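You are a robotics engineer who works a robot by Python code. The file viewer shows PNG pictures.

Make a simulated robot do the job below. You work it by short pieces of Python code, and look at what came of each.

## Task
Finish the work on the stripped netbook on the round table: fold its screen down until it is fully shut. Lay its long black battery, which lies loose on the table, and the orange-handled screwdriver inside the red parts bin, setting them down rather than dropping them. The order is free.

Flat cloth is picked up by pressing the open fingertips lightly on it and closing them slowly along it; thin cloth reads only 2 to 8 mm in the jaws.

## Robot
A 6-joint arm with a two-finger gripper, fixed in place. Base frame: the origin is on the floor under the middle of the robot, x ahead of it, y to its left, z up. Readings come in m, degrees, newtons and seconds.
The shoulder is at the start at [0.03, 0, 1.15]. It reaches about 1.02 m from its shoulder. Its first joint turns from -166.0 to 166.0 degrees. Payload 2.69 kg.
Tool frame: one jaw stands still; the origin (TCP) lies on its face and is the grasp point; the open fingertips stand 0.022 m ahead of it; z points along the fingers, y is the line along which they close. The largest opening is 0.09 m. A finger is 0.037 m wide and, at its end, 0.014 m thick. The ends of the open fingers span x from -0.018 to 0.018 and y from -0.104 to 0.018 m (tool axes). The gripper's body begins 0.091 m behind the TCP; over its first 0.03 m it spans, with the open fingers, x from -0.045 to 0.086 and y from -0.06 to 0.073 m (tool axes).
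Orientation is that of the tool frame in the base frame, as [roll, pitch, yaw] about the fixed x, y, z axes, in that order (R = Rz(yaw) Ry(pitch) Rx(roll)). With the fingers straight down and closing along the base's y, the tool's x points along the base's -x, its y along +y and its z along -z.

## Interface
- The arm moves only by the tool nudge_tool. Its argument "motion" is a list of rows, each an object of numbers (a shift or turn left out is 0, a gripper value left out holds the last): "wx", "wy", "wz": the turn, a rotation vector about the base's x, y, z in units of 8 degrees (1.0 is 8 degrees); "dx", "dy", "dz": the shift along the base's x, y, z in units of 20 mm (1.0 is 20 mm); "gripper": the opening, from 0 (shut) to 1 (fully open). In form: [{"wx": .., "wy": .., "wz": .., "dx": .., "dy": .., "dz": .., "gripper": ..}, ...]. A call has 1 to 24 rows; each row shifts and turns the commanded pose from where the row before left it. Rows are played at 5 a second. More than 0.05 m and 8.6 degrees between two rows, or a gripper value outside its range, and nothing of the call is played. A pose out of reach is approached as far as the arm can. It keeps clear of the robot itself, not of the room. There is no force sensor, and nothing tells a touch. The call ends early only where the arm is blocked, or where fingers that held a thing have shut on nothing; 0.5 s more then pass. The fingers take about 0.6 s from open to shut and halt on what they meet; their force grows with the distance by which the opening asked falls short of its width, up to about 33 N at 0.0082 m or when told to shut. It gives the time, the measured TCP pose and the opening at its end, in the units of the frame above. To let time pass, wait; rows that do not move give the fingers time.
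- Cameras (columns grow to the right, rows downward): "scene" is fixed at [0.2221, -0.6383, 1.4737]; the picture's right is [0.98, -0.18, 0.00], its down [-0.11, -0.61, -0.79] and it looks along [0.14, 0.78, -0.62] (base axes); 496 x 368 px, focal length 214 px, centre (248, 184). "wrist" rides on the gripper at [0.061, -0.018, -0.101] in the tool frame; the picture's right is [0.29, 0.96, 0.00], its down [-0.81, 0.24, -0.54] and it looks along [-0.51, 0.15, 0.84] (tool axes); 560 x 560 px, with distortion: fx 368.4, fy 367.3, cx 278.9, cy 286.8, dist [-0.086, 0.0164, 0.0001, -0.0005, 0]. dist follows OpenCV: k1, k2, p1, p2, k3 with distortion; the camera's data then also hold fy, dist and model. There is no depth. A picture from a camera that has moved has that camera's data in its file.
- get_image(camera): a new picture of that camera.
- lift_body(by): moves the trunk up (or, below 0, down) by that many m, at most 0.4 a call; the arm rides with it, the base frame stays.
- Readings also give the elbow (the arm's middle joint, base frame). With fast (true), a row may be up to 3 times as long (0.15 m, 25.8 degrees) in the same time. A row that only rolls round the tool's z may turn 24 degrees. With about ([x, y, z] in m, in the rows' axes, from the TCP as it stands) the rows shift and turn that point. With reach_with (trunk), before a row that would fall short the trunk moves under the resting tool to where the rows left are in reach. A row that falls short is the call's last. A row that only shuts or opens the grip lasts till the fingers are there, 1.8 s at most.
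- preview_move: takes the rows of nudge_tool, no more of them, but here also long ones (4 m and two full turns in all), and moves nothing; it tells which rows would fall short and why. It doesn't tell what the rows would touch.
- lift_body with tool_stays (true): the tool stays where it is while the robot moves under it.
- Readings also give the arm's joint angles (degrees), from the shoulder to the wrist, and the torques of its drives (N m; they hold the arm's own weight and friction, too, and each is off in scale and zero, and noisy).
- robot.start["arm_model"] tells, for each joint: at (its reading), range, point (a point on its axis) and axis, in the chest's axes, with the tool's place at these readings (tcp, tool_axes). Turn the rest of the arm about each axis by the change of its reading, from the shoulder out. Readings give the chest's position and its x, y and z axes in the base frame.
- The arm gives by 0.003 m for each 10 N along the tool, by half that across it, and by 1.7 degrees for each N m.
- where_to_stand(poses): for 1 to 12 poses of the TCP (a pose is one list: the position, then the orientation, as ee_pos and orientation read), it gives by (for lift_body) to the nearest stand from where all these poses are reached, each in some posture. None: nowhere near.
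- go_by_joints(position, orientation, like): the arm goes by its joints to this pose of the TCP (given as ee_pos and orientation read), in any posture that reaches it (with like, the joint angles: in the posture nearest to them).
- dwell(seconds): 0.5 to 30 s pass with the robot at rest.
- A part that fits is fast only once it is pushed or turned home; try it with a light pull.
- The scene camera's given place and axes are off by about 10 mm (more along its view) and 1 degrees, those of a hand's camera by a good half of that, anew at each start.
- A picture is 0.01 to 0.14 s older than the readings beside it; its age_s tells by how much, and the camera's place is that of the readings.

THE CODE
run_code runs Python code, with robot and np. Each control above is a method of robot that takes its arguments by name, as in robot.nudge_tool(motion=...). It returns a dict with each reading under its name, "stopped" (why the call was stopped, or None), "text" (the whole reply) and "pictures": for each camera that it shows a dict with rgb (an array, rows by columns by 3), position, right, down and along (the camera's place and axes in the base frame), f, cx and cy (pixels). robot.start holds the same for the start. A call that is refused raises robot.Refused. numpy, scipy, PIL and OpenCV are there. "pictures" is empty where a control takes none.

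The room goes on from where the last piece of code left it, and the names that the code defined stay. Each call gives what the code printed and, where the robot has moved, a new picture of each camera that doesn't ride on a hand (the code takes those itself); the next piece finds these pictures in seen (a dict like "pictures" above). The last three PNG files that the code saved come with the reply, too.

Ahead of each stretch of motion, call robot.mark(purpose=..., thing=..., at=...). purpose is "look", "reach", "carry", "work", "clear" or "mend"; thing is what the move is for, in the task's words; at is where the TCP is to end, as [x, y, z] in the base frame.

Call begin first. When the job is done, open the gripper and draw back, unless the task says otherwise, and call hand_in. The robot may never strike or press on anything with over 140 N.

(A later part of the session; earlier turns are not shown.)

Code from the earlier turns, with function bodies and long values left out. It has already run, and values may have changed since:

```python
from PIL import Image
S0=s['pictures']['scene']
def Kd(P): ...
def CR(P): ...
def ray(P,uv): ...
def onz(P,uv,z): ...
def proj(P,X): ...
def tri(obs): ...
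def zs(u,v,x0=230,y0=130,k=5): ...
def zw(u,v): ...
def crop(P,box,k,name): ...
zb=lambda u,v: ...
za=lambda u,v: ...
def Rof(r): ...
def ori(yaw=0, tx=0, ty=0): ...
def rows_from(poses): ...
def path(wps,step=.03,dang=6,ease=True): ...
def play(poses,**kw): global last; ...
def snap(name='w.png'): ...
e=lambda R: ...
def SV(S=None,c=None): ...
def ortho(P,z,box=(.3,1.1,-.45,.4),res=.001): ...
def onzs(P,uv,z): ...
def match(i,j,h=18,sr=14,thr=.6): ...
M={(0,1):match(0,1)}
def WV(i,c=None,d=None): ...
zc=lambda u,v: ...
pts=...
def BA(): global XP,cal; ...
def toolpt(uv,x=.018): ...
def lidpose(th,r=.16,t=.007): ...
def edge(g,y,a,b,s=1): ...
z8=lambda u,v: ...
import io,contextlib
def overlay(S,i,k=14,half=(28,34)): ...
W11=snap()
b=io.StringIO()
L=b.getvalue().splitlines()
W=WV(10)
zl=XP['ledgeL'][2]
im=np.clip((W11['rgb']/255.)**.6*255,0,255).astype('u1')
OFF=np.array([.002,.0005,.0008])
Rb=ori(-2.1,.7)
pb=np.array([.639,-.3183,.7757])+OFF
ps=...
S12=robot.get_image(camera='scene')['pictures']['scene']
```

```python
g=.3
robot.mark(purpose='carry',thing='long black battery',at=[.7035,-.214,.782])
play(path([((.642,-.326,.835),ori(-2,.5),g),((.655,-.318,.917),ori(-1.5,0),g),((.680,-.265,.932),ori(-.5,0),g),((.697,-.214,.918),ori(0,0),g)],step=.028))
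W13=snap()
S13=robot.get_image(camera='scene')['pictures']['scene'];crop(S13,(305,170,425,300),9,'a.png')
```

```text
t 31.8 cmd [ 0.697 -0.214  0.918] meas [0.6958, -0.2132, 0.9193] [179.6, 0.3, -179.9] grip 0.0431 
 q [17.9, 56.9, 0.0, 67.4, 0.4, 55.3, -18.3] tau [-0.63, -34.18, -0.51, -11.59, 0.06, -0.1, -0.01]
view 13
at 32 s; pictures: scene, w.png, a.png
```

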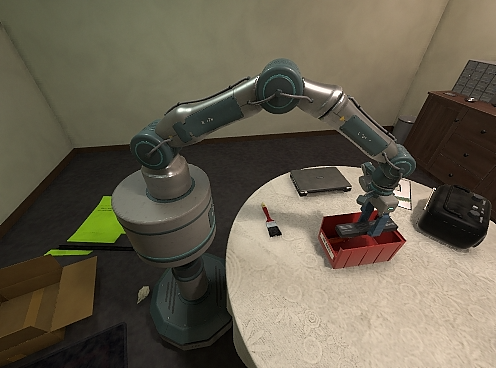

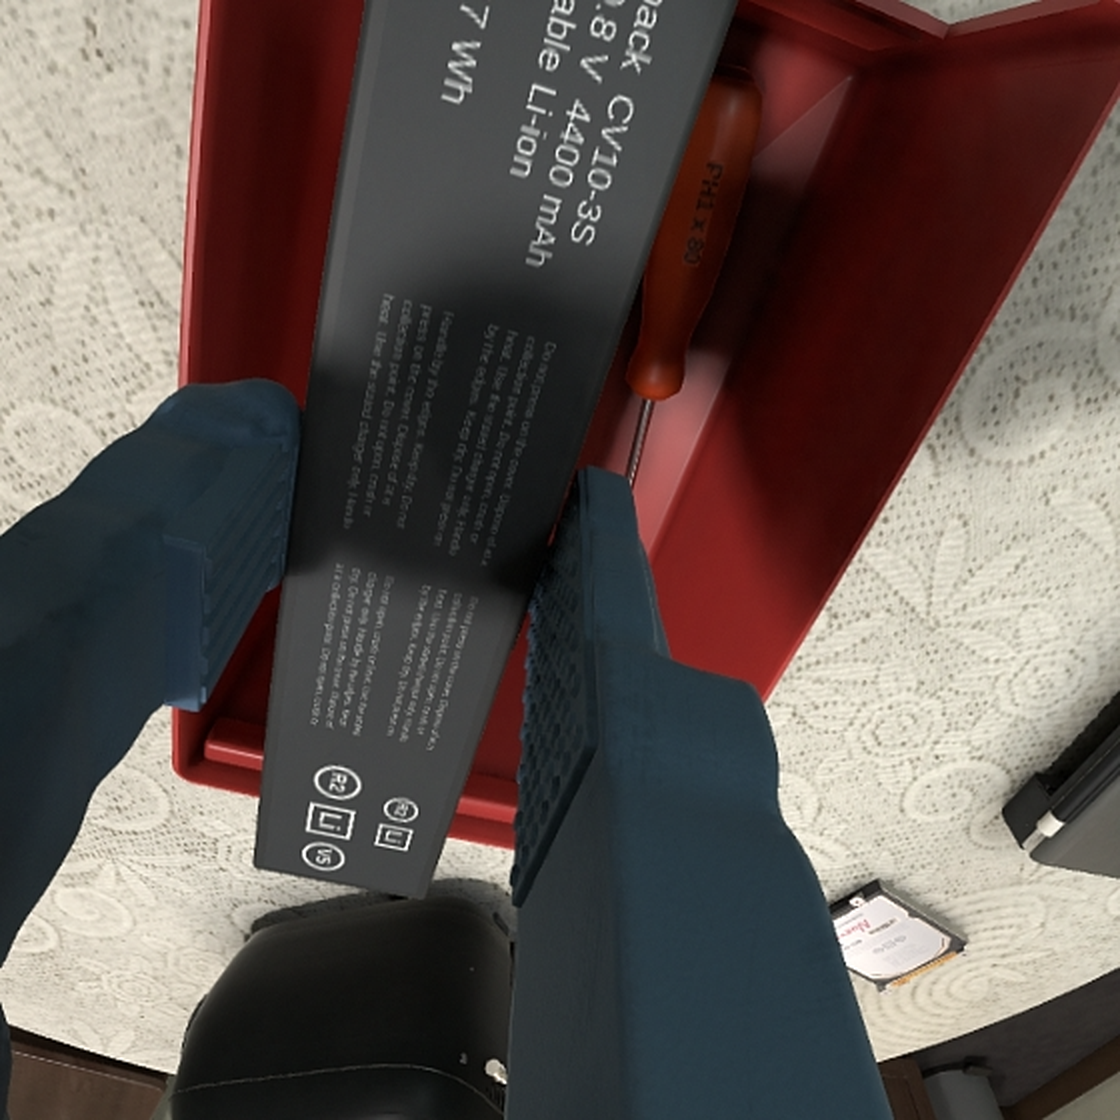

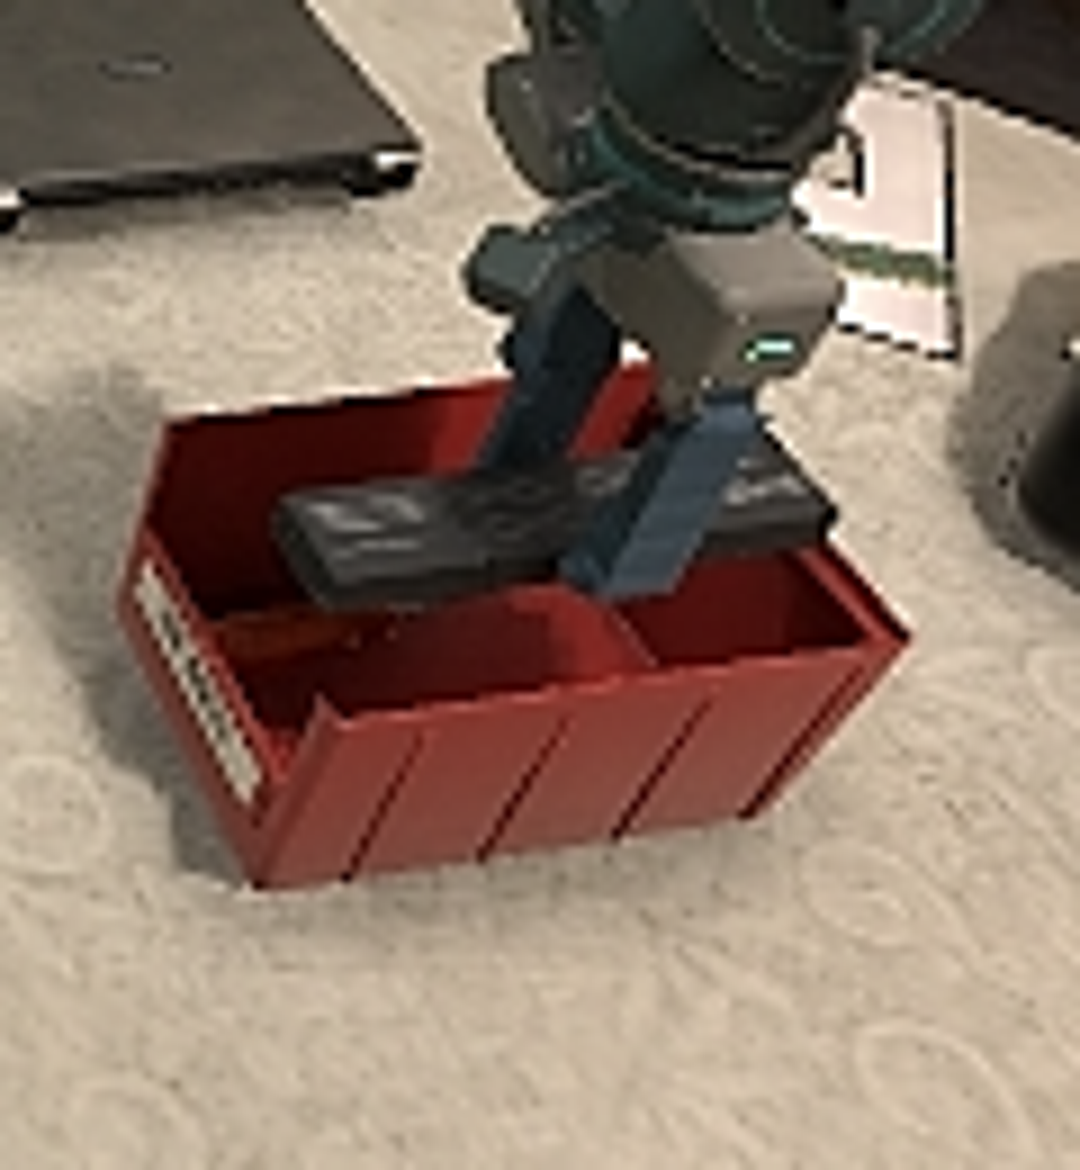

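```python
W=WV(13)
for a,b in [((476,601),(427,898)),((375,580),(253,866)),((433,511),(337,781)),((508,146),(452,103))]: print(tri([(WV(11),zw(*a)),(WV(12),zw(*b))]))
zb_=.770+.9193-.7763
print('bat',[onz(W,zw(*uv),zb_) for uv in [(427,898),(253,866),(365,0),(738,0)]])
print('bat scene',[onz(SV(),z8(*uv),zb_) for uv in [(280,495),(340,575),(838,512)]])
print('ledgeR',tri([(WV(10),zw(48,903)),(W,zw(205,757))]),tri([(WV(10),zw(50,892)),(W,zw(207,741))]))
print('ledge front',[onz(W,zw(*uv),.8668) for uv in [(208,741),(262,751),(462,795),(515,806)]],[onz(W,zw(*uv),.857) for uv in [(220,717),(470,772)]])
print('lipL',tri([(WV(9),zw(958,490)),(WV(10),zw(720,267)),(W,zw(945,38))]))
print('right rim',[onz(W,zw(*uv),.876) for uv in [(212,0),(190,380),(187,760)]],'left',[onz(W,zw(*uv),.876) for uv in [(1110,100),(765,695)]])
print('sd neck',onz(W,zw(652,392),.765))
```

```text
(array([ 0.7349, -0.3237,  0.7729]), [array([-0.8, -0.2]), array([1.4, 0.2])])
(array([ 0.7342, -0.3643,  0.7726]), [array([-1.3, -0.6]), array([2.2, 0.8])])
(array([ 0.6981, -0.3473,  0.7734]), [array([-1.5, -0.6]), array([2.7, 1. ])])
(array([ 0.5753, -0.3452,  0.782 ]), [array([-0.3,  0.6]), array([ 0.8, -1.6])])
bat [array([ 0.7923, -0.2174,  0.913 ]), array([ 0.7931, -0.2591,  0.913 ]), array([ 0.624 , -0.2584,  0.913 ]), array([ 0.6116, -0.2172,  0.913 ])]
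bat scene [array([ 0.5894, -0.2169,  0.913 ]), array([ 0.5932, -0.2551,  0.913 ]), array([ 0.7911, -0.2576,  0.913 ])]
ledgeR (array([ 0.8142, -0.2865,  0.8679]), [array([-1.7, -0.1]), array([1.6, 0.3])]) (array([ 0.805 , -0.2852,  0.8696]), [array([-2.2, -0.1]), array([2.1, 0.4])])
ledge front [array([ 0.8083, -0.2871,  0.8668]), array([ 0.8074, -0.2712,  0.8668]), array([ 0.8079, -0.2106,  0.8668]), array([ 0.808 , -0.1938,  0.8668])] [array([ 0.8081, -0.2873,  0.857 ]), array([ 0.8081, -0.2091,  0.857 ])]
lipL (array([ 0.5879, -0.1558,  0.8198]), [array([1.2, 0.2]), array([ 0.4, -0.4]), array([-1. ,  0.6])])
right rim [array([ 0.6285, -0.2911,  0.876 ]), array([ 0.6937, -0.2909,  0.876 ]), array([ 0.8072, -0.2895,  0.876 ])] left [array([ 0.5975, -0.1459,  0.876 ]), array([ 0.7365, -0.146 ,  0.876 ])]
sd neck [ 0.7026 -0.1778  0.765 ]
at 32 s; pictures: none, as the robot has not moved
```

```python
pq=np.array([.7032,-.2112,.7802]);Rq=ori(0,.4)
robot.mark(purpose='carry',thing='long black battery',at=[float(x) for x in pq])
ps=[(pq+d,Rq,g) for d in ([-.005,-.002,.127],[-.003,-.001,.108],[-.001,0,.087],[0,0,.066],[0,0,.046],[0,0,.028],[0,0,.015],[0,0,.007],[0,0,.0025],[0,0,0])]
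play(ps);W14=snap()
S14=robot.get_image(camera='scene')['pictures']['scene'];crop(S14,(305,170,425,300),9,'a.png')
```

```text
t 34.1 cmd [ 0.7032 -0.2112  0.7802] meas [0.701, -0.2114, 0.7802] [179.5, 0.2, -179.9] grip 0.0431 
 q [17.7, 70.9, 0.0, 61.5, 0.7, 47.3, -18.2] tau [-1.54, -36.31, 0.11, -10.58, -0.07, -0.33, -0.09]
view 14
at 34 s; pictures: scene, w.png, a.png
```

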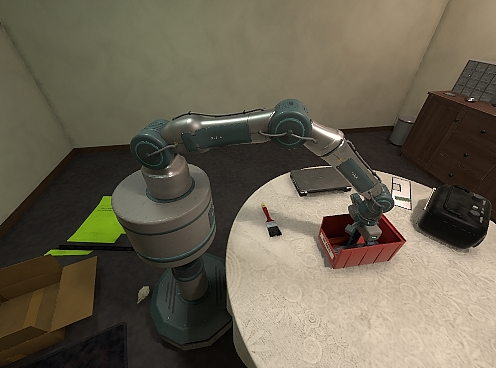

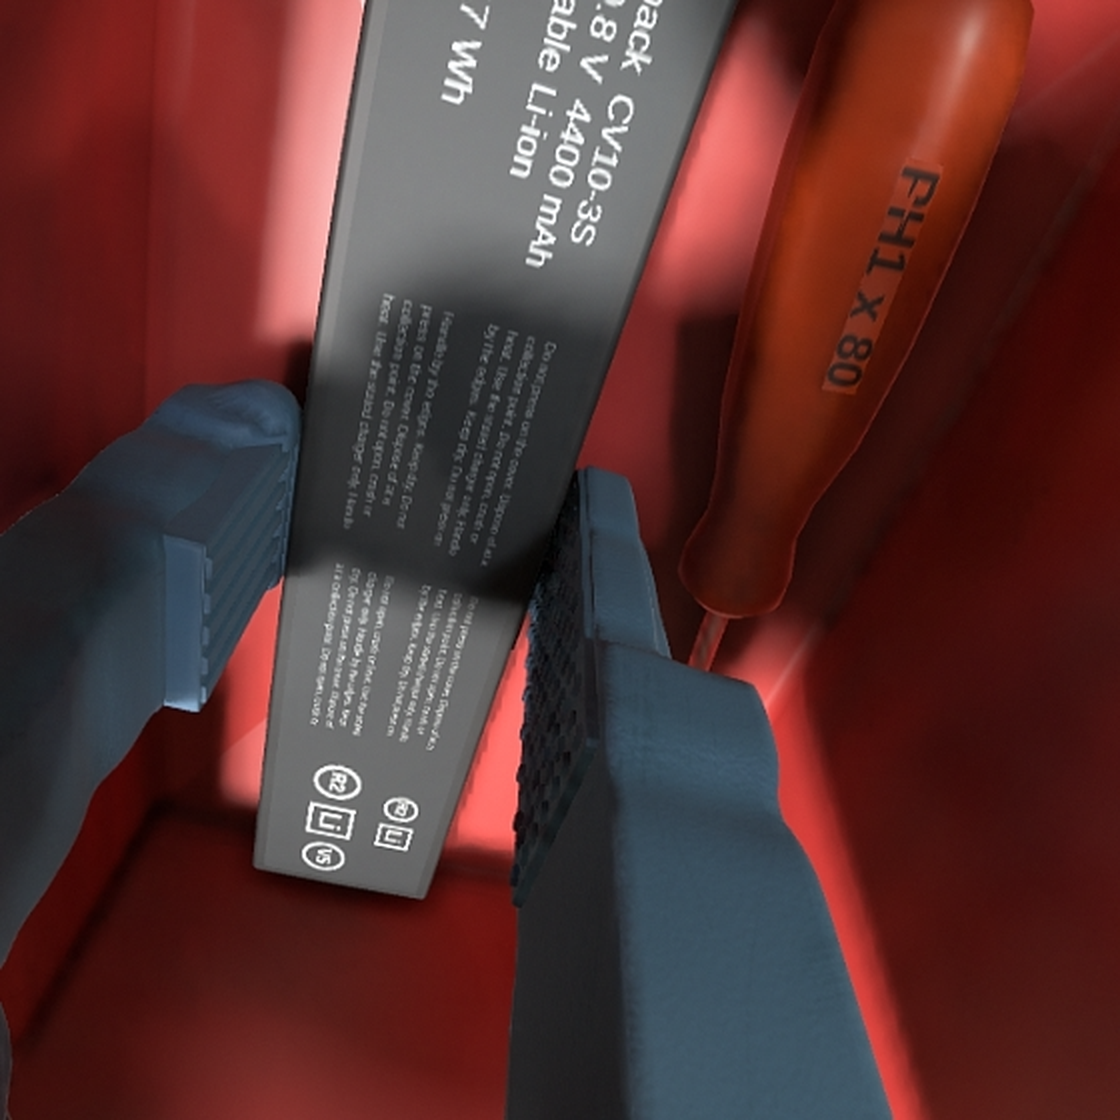

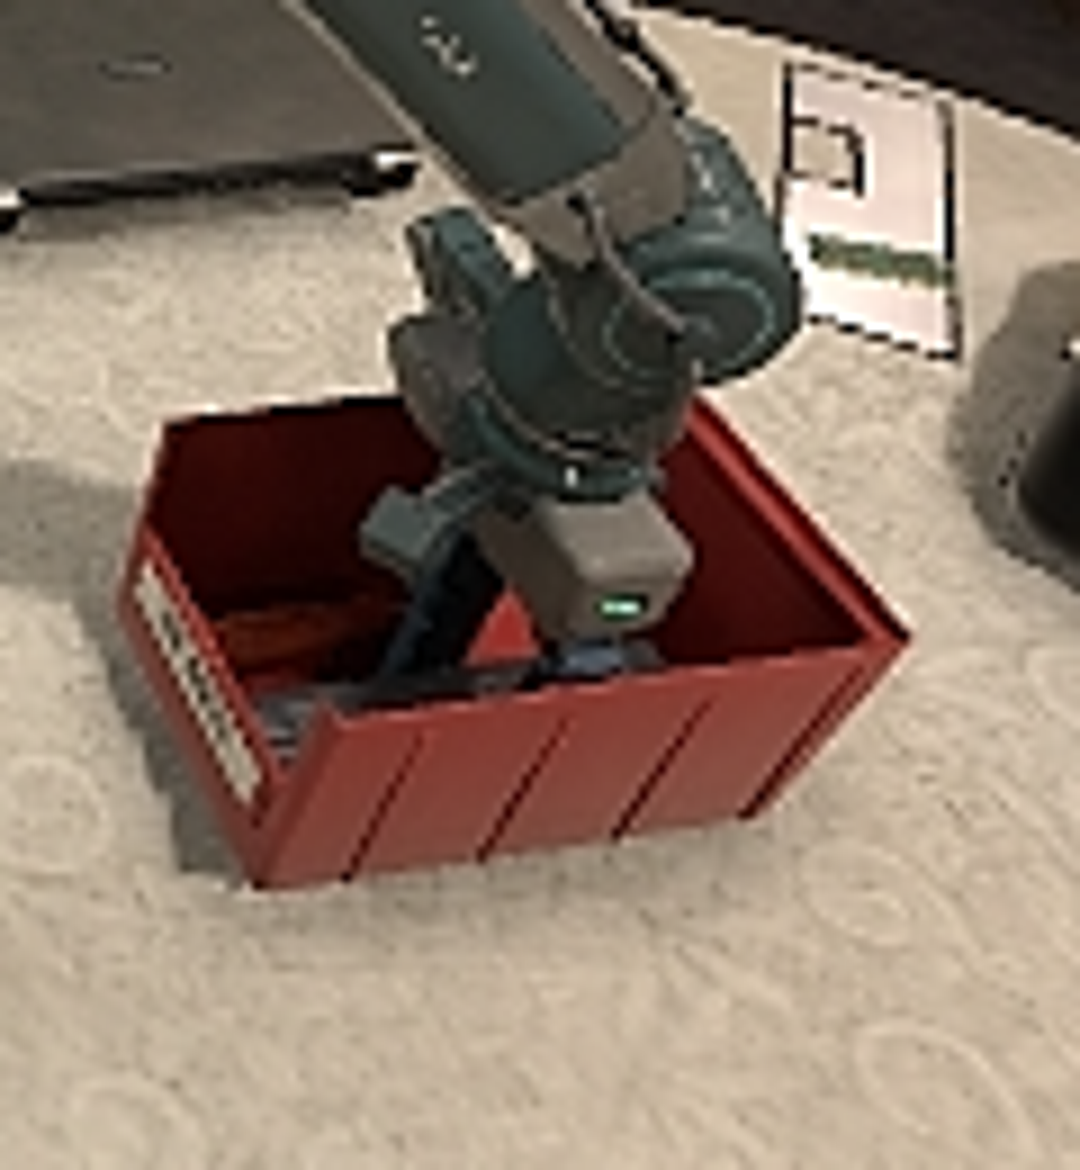

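```python
robot.mark(purpose='carry',thing='long black battery',at=[float(x) for x in pq-[0,0,.003]])
play([(pq-[0,0,.0015],Rq,g),(pq-[0,0,.003],Rq,g)]);W15=snap()
```

```text
t 34.8 cmd [ 0.7032 -0.2112  0.7772] meas [0.7011, -0.2116, 0.7801] [179.5, 0.2, -180.0] grip 0.0431 
 q [17.7, 71.1, 0.0, 61.1, 0.8, 47.6, -18.2] tau [-2.07, -30.04, -0.47, -9.06, -0.07, -0.73, 0.03]
view 15
at 35 s; pictures: scene, w.png
```

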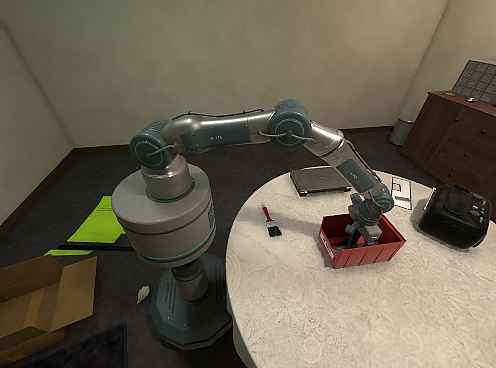

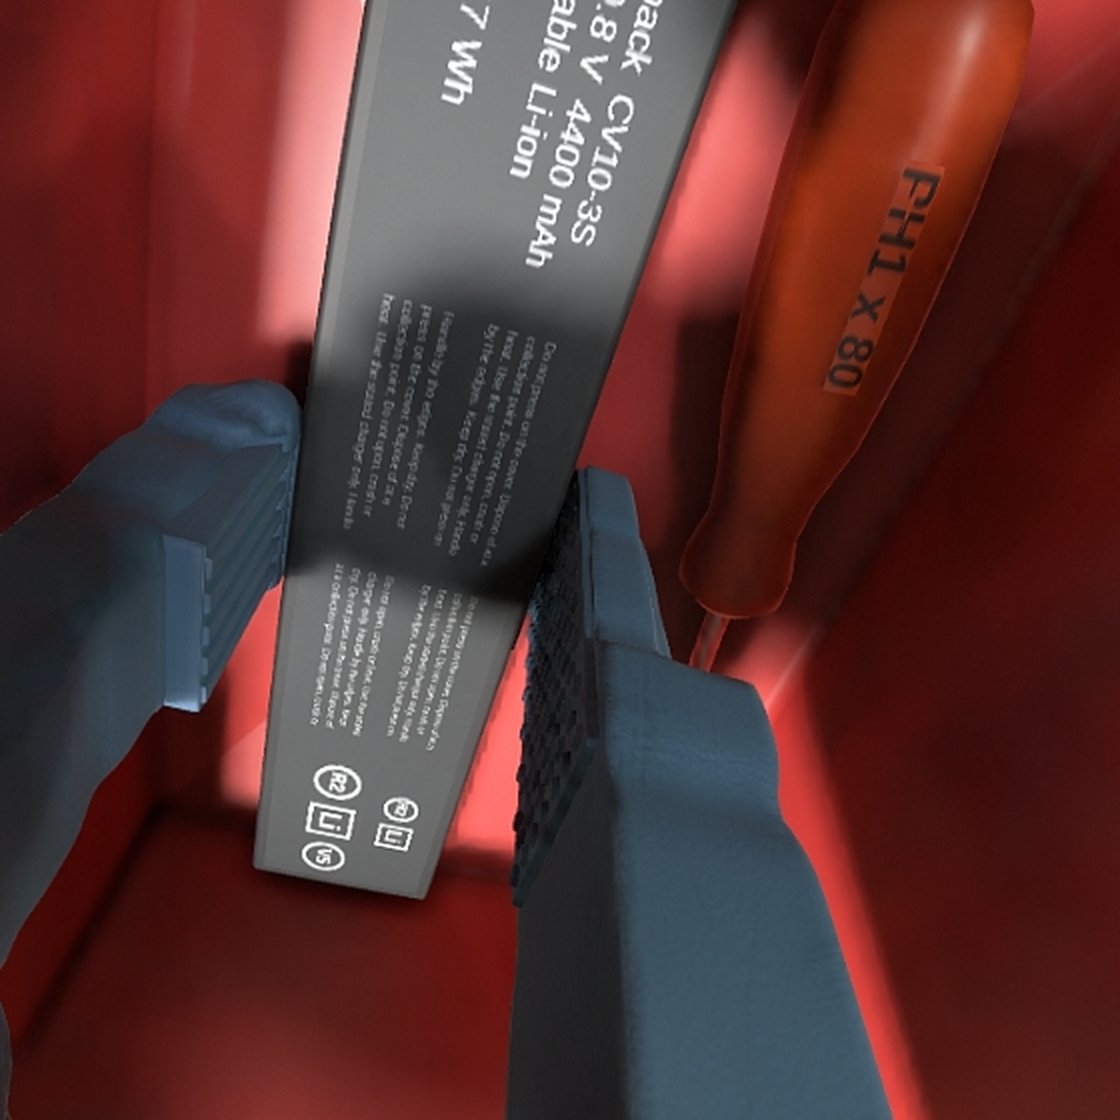

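```python
robot.mark(purpose='clear',thing='long black battery',at=[.60,-.19,1.03])
ps=[(pq+d,Rq,gg) for d,gg in (([0,0,-.002],.45),([0,0,-.001],.53),([0,.001,0],.57),([0,.002,.002],.57),([0,.0025,.012],.57),([0,.003,.034],.57),([0,.005,.064],.57),([-.002,.007,.098],.57),([-.008,.009,.133],.57),([-.022,.012,.168],.7),([-.045,.015,.2],.85),([-.072,.018,.226],1),([-.093,.02,.243],1),([-.103,.021,.25],1))]
play(ps);W16=snap()
S16=robot.get_image(camera='scene')['pictures']['scene']
Image.fromarray(np.vstack([S0['rgb'][150:300,245:496],S16['rgb'][150:300,245:496]])).resize((1004,1200),Image.BICUBIC).save('a.png')
```

```text
t 38.1 cmd [ 0.6002 -0.1902  1.0302] meas [0.5984, -0.1889, 1.03] [179.4, 0.3, -180.0] grip 0.0896 
 q [18.8, 35.5, 0.0, 90.3, 0.9, 53.9, -19.3] tau [-1.8, -25.36, -0.04, -10.83, -0.04, -0.18, -0.23]
view 16
at 38 s; pictures: scene, w.png, a.png
```

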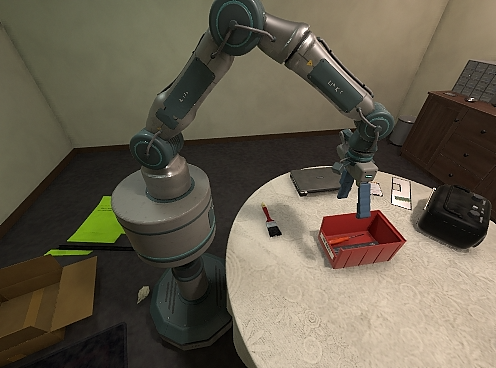

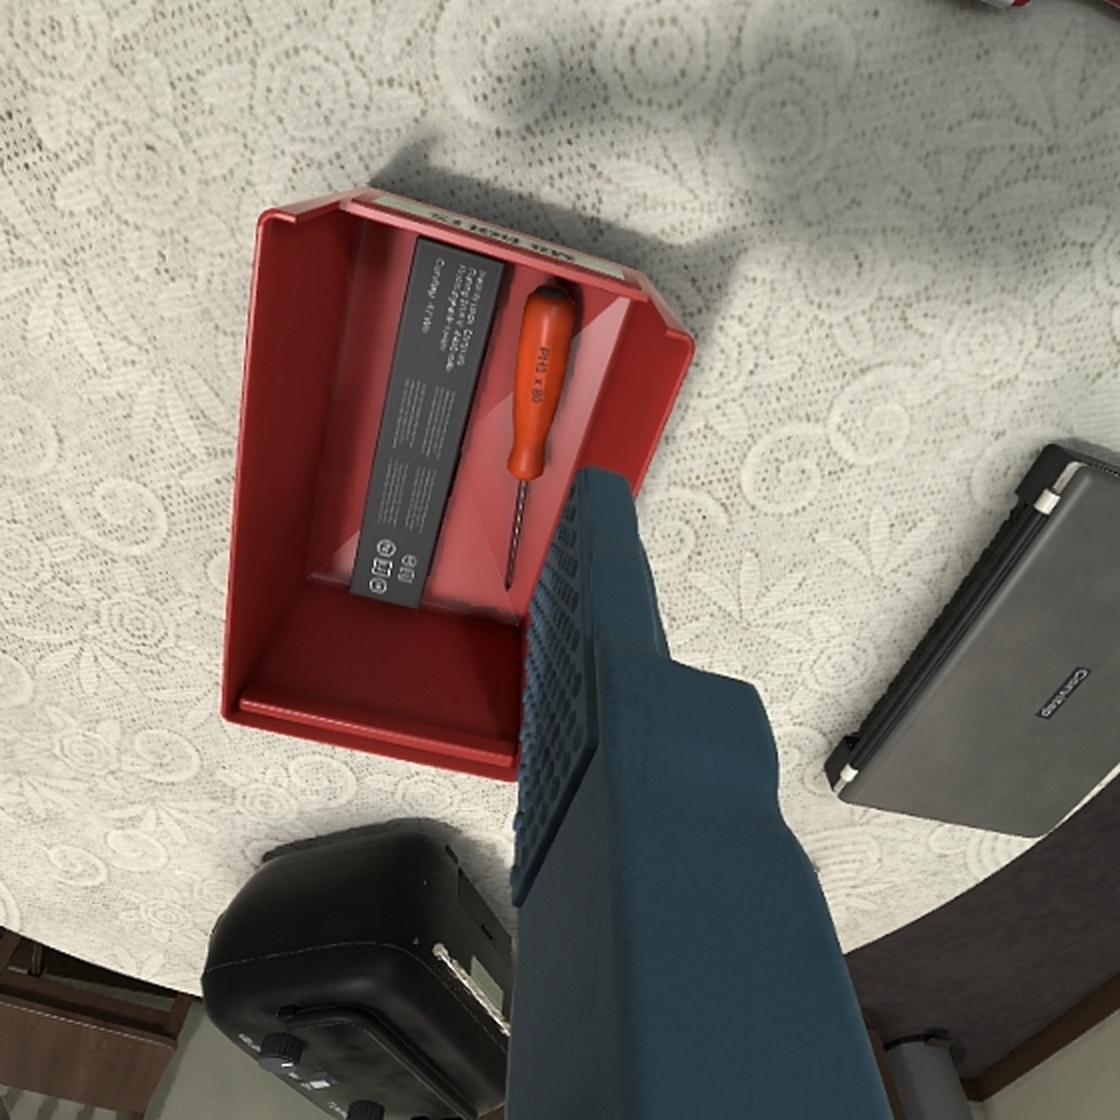

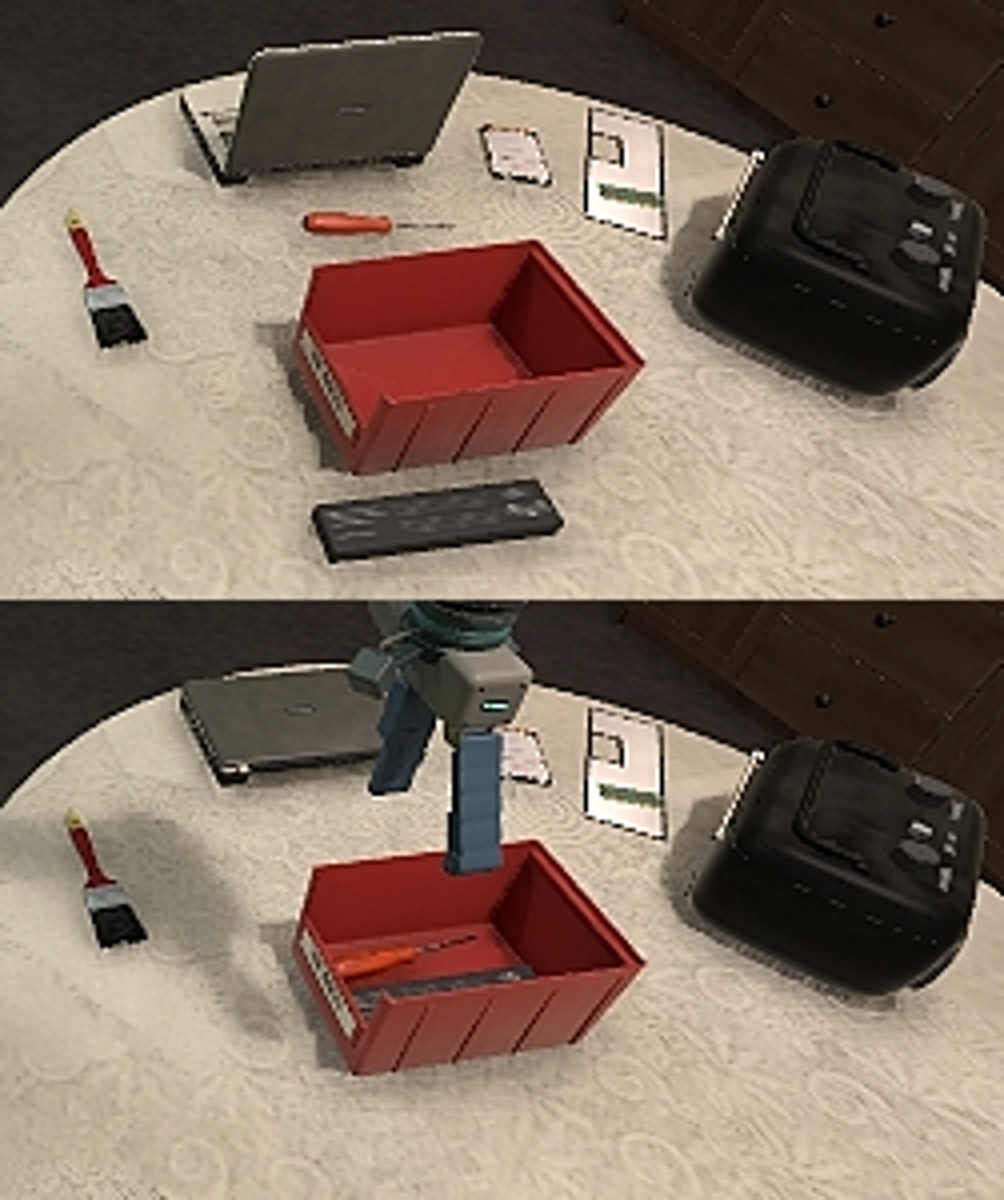

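```python
print('logo when pressed',[onz(WV(5),zw(*uv),.7905) for uv in [(211,393),(281,411)]])
print('logo now',[onz(WV(16),zw(*uv),.7905) for uv in [(1075,667),(1092,670)]])
print('front edge now',[onz(WV(16),zw(*uv),.7905) for uv in [(1119,757),(1055,826)]])
```

```text
logo when pressed [array([0.7155, 0.1839, 0.7905]), array([0.7154, 0.196 , 0.7905])]
logo now [array([0.7173, 0.1827, 0.7905]), array([0.7162, 0.1956, 0.7905])]
front edge now [array([0.7771, 0.2715, 0.7905]), array([0.8527, 0.2754, 0.7905])]
at 38 s; pictures: none, as the robot has not moved
```

Request:
hand_in()

```text
Handed in.
```

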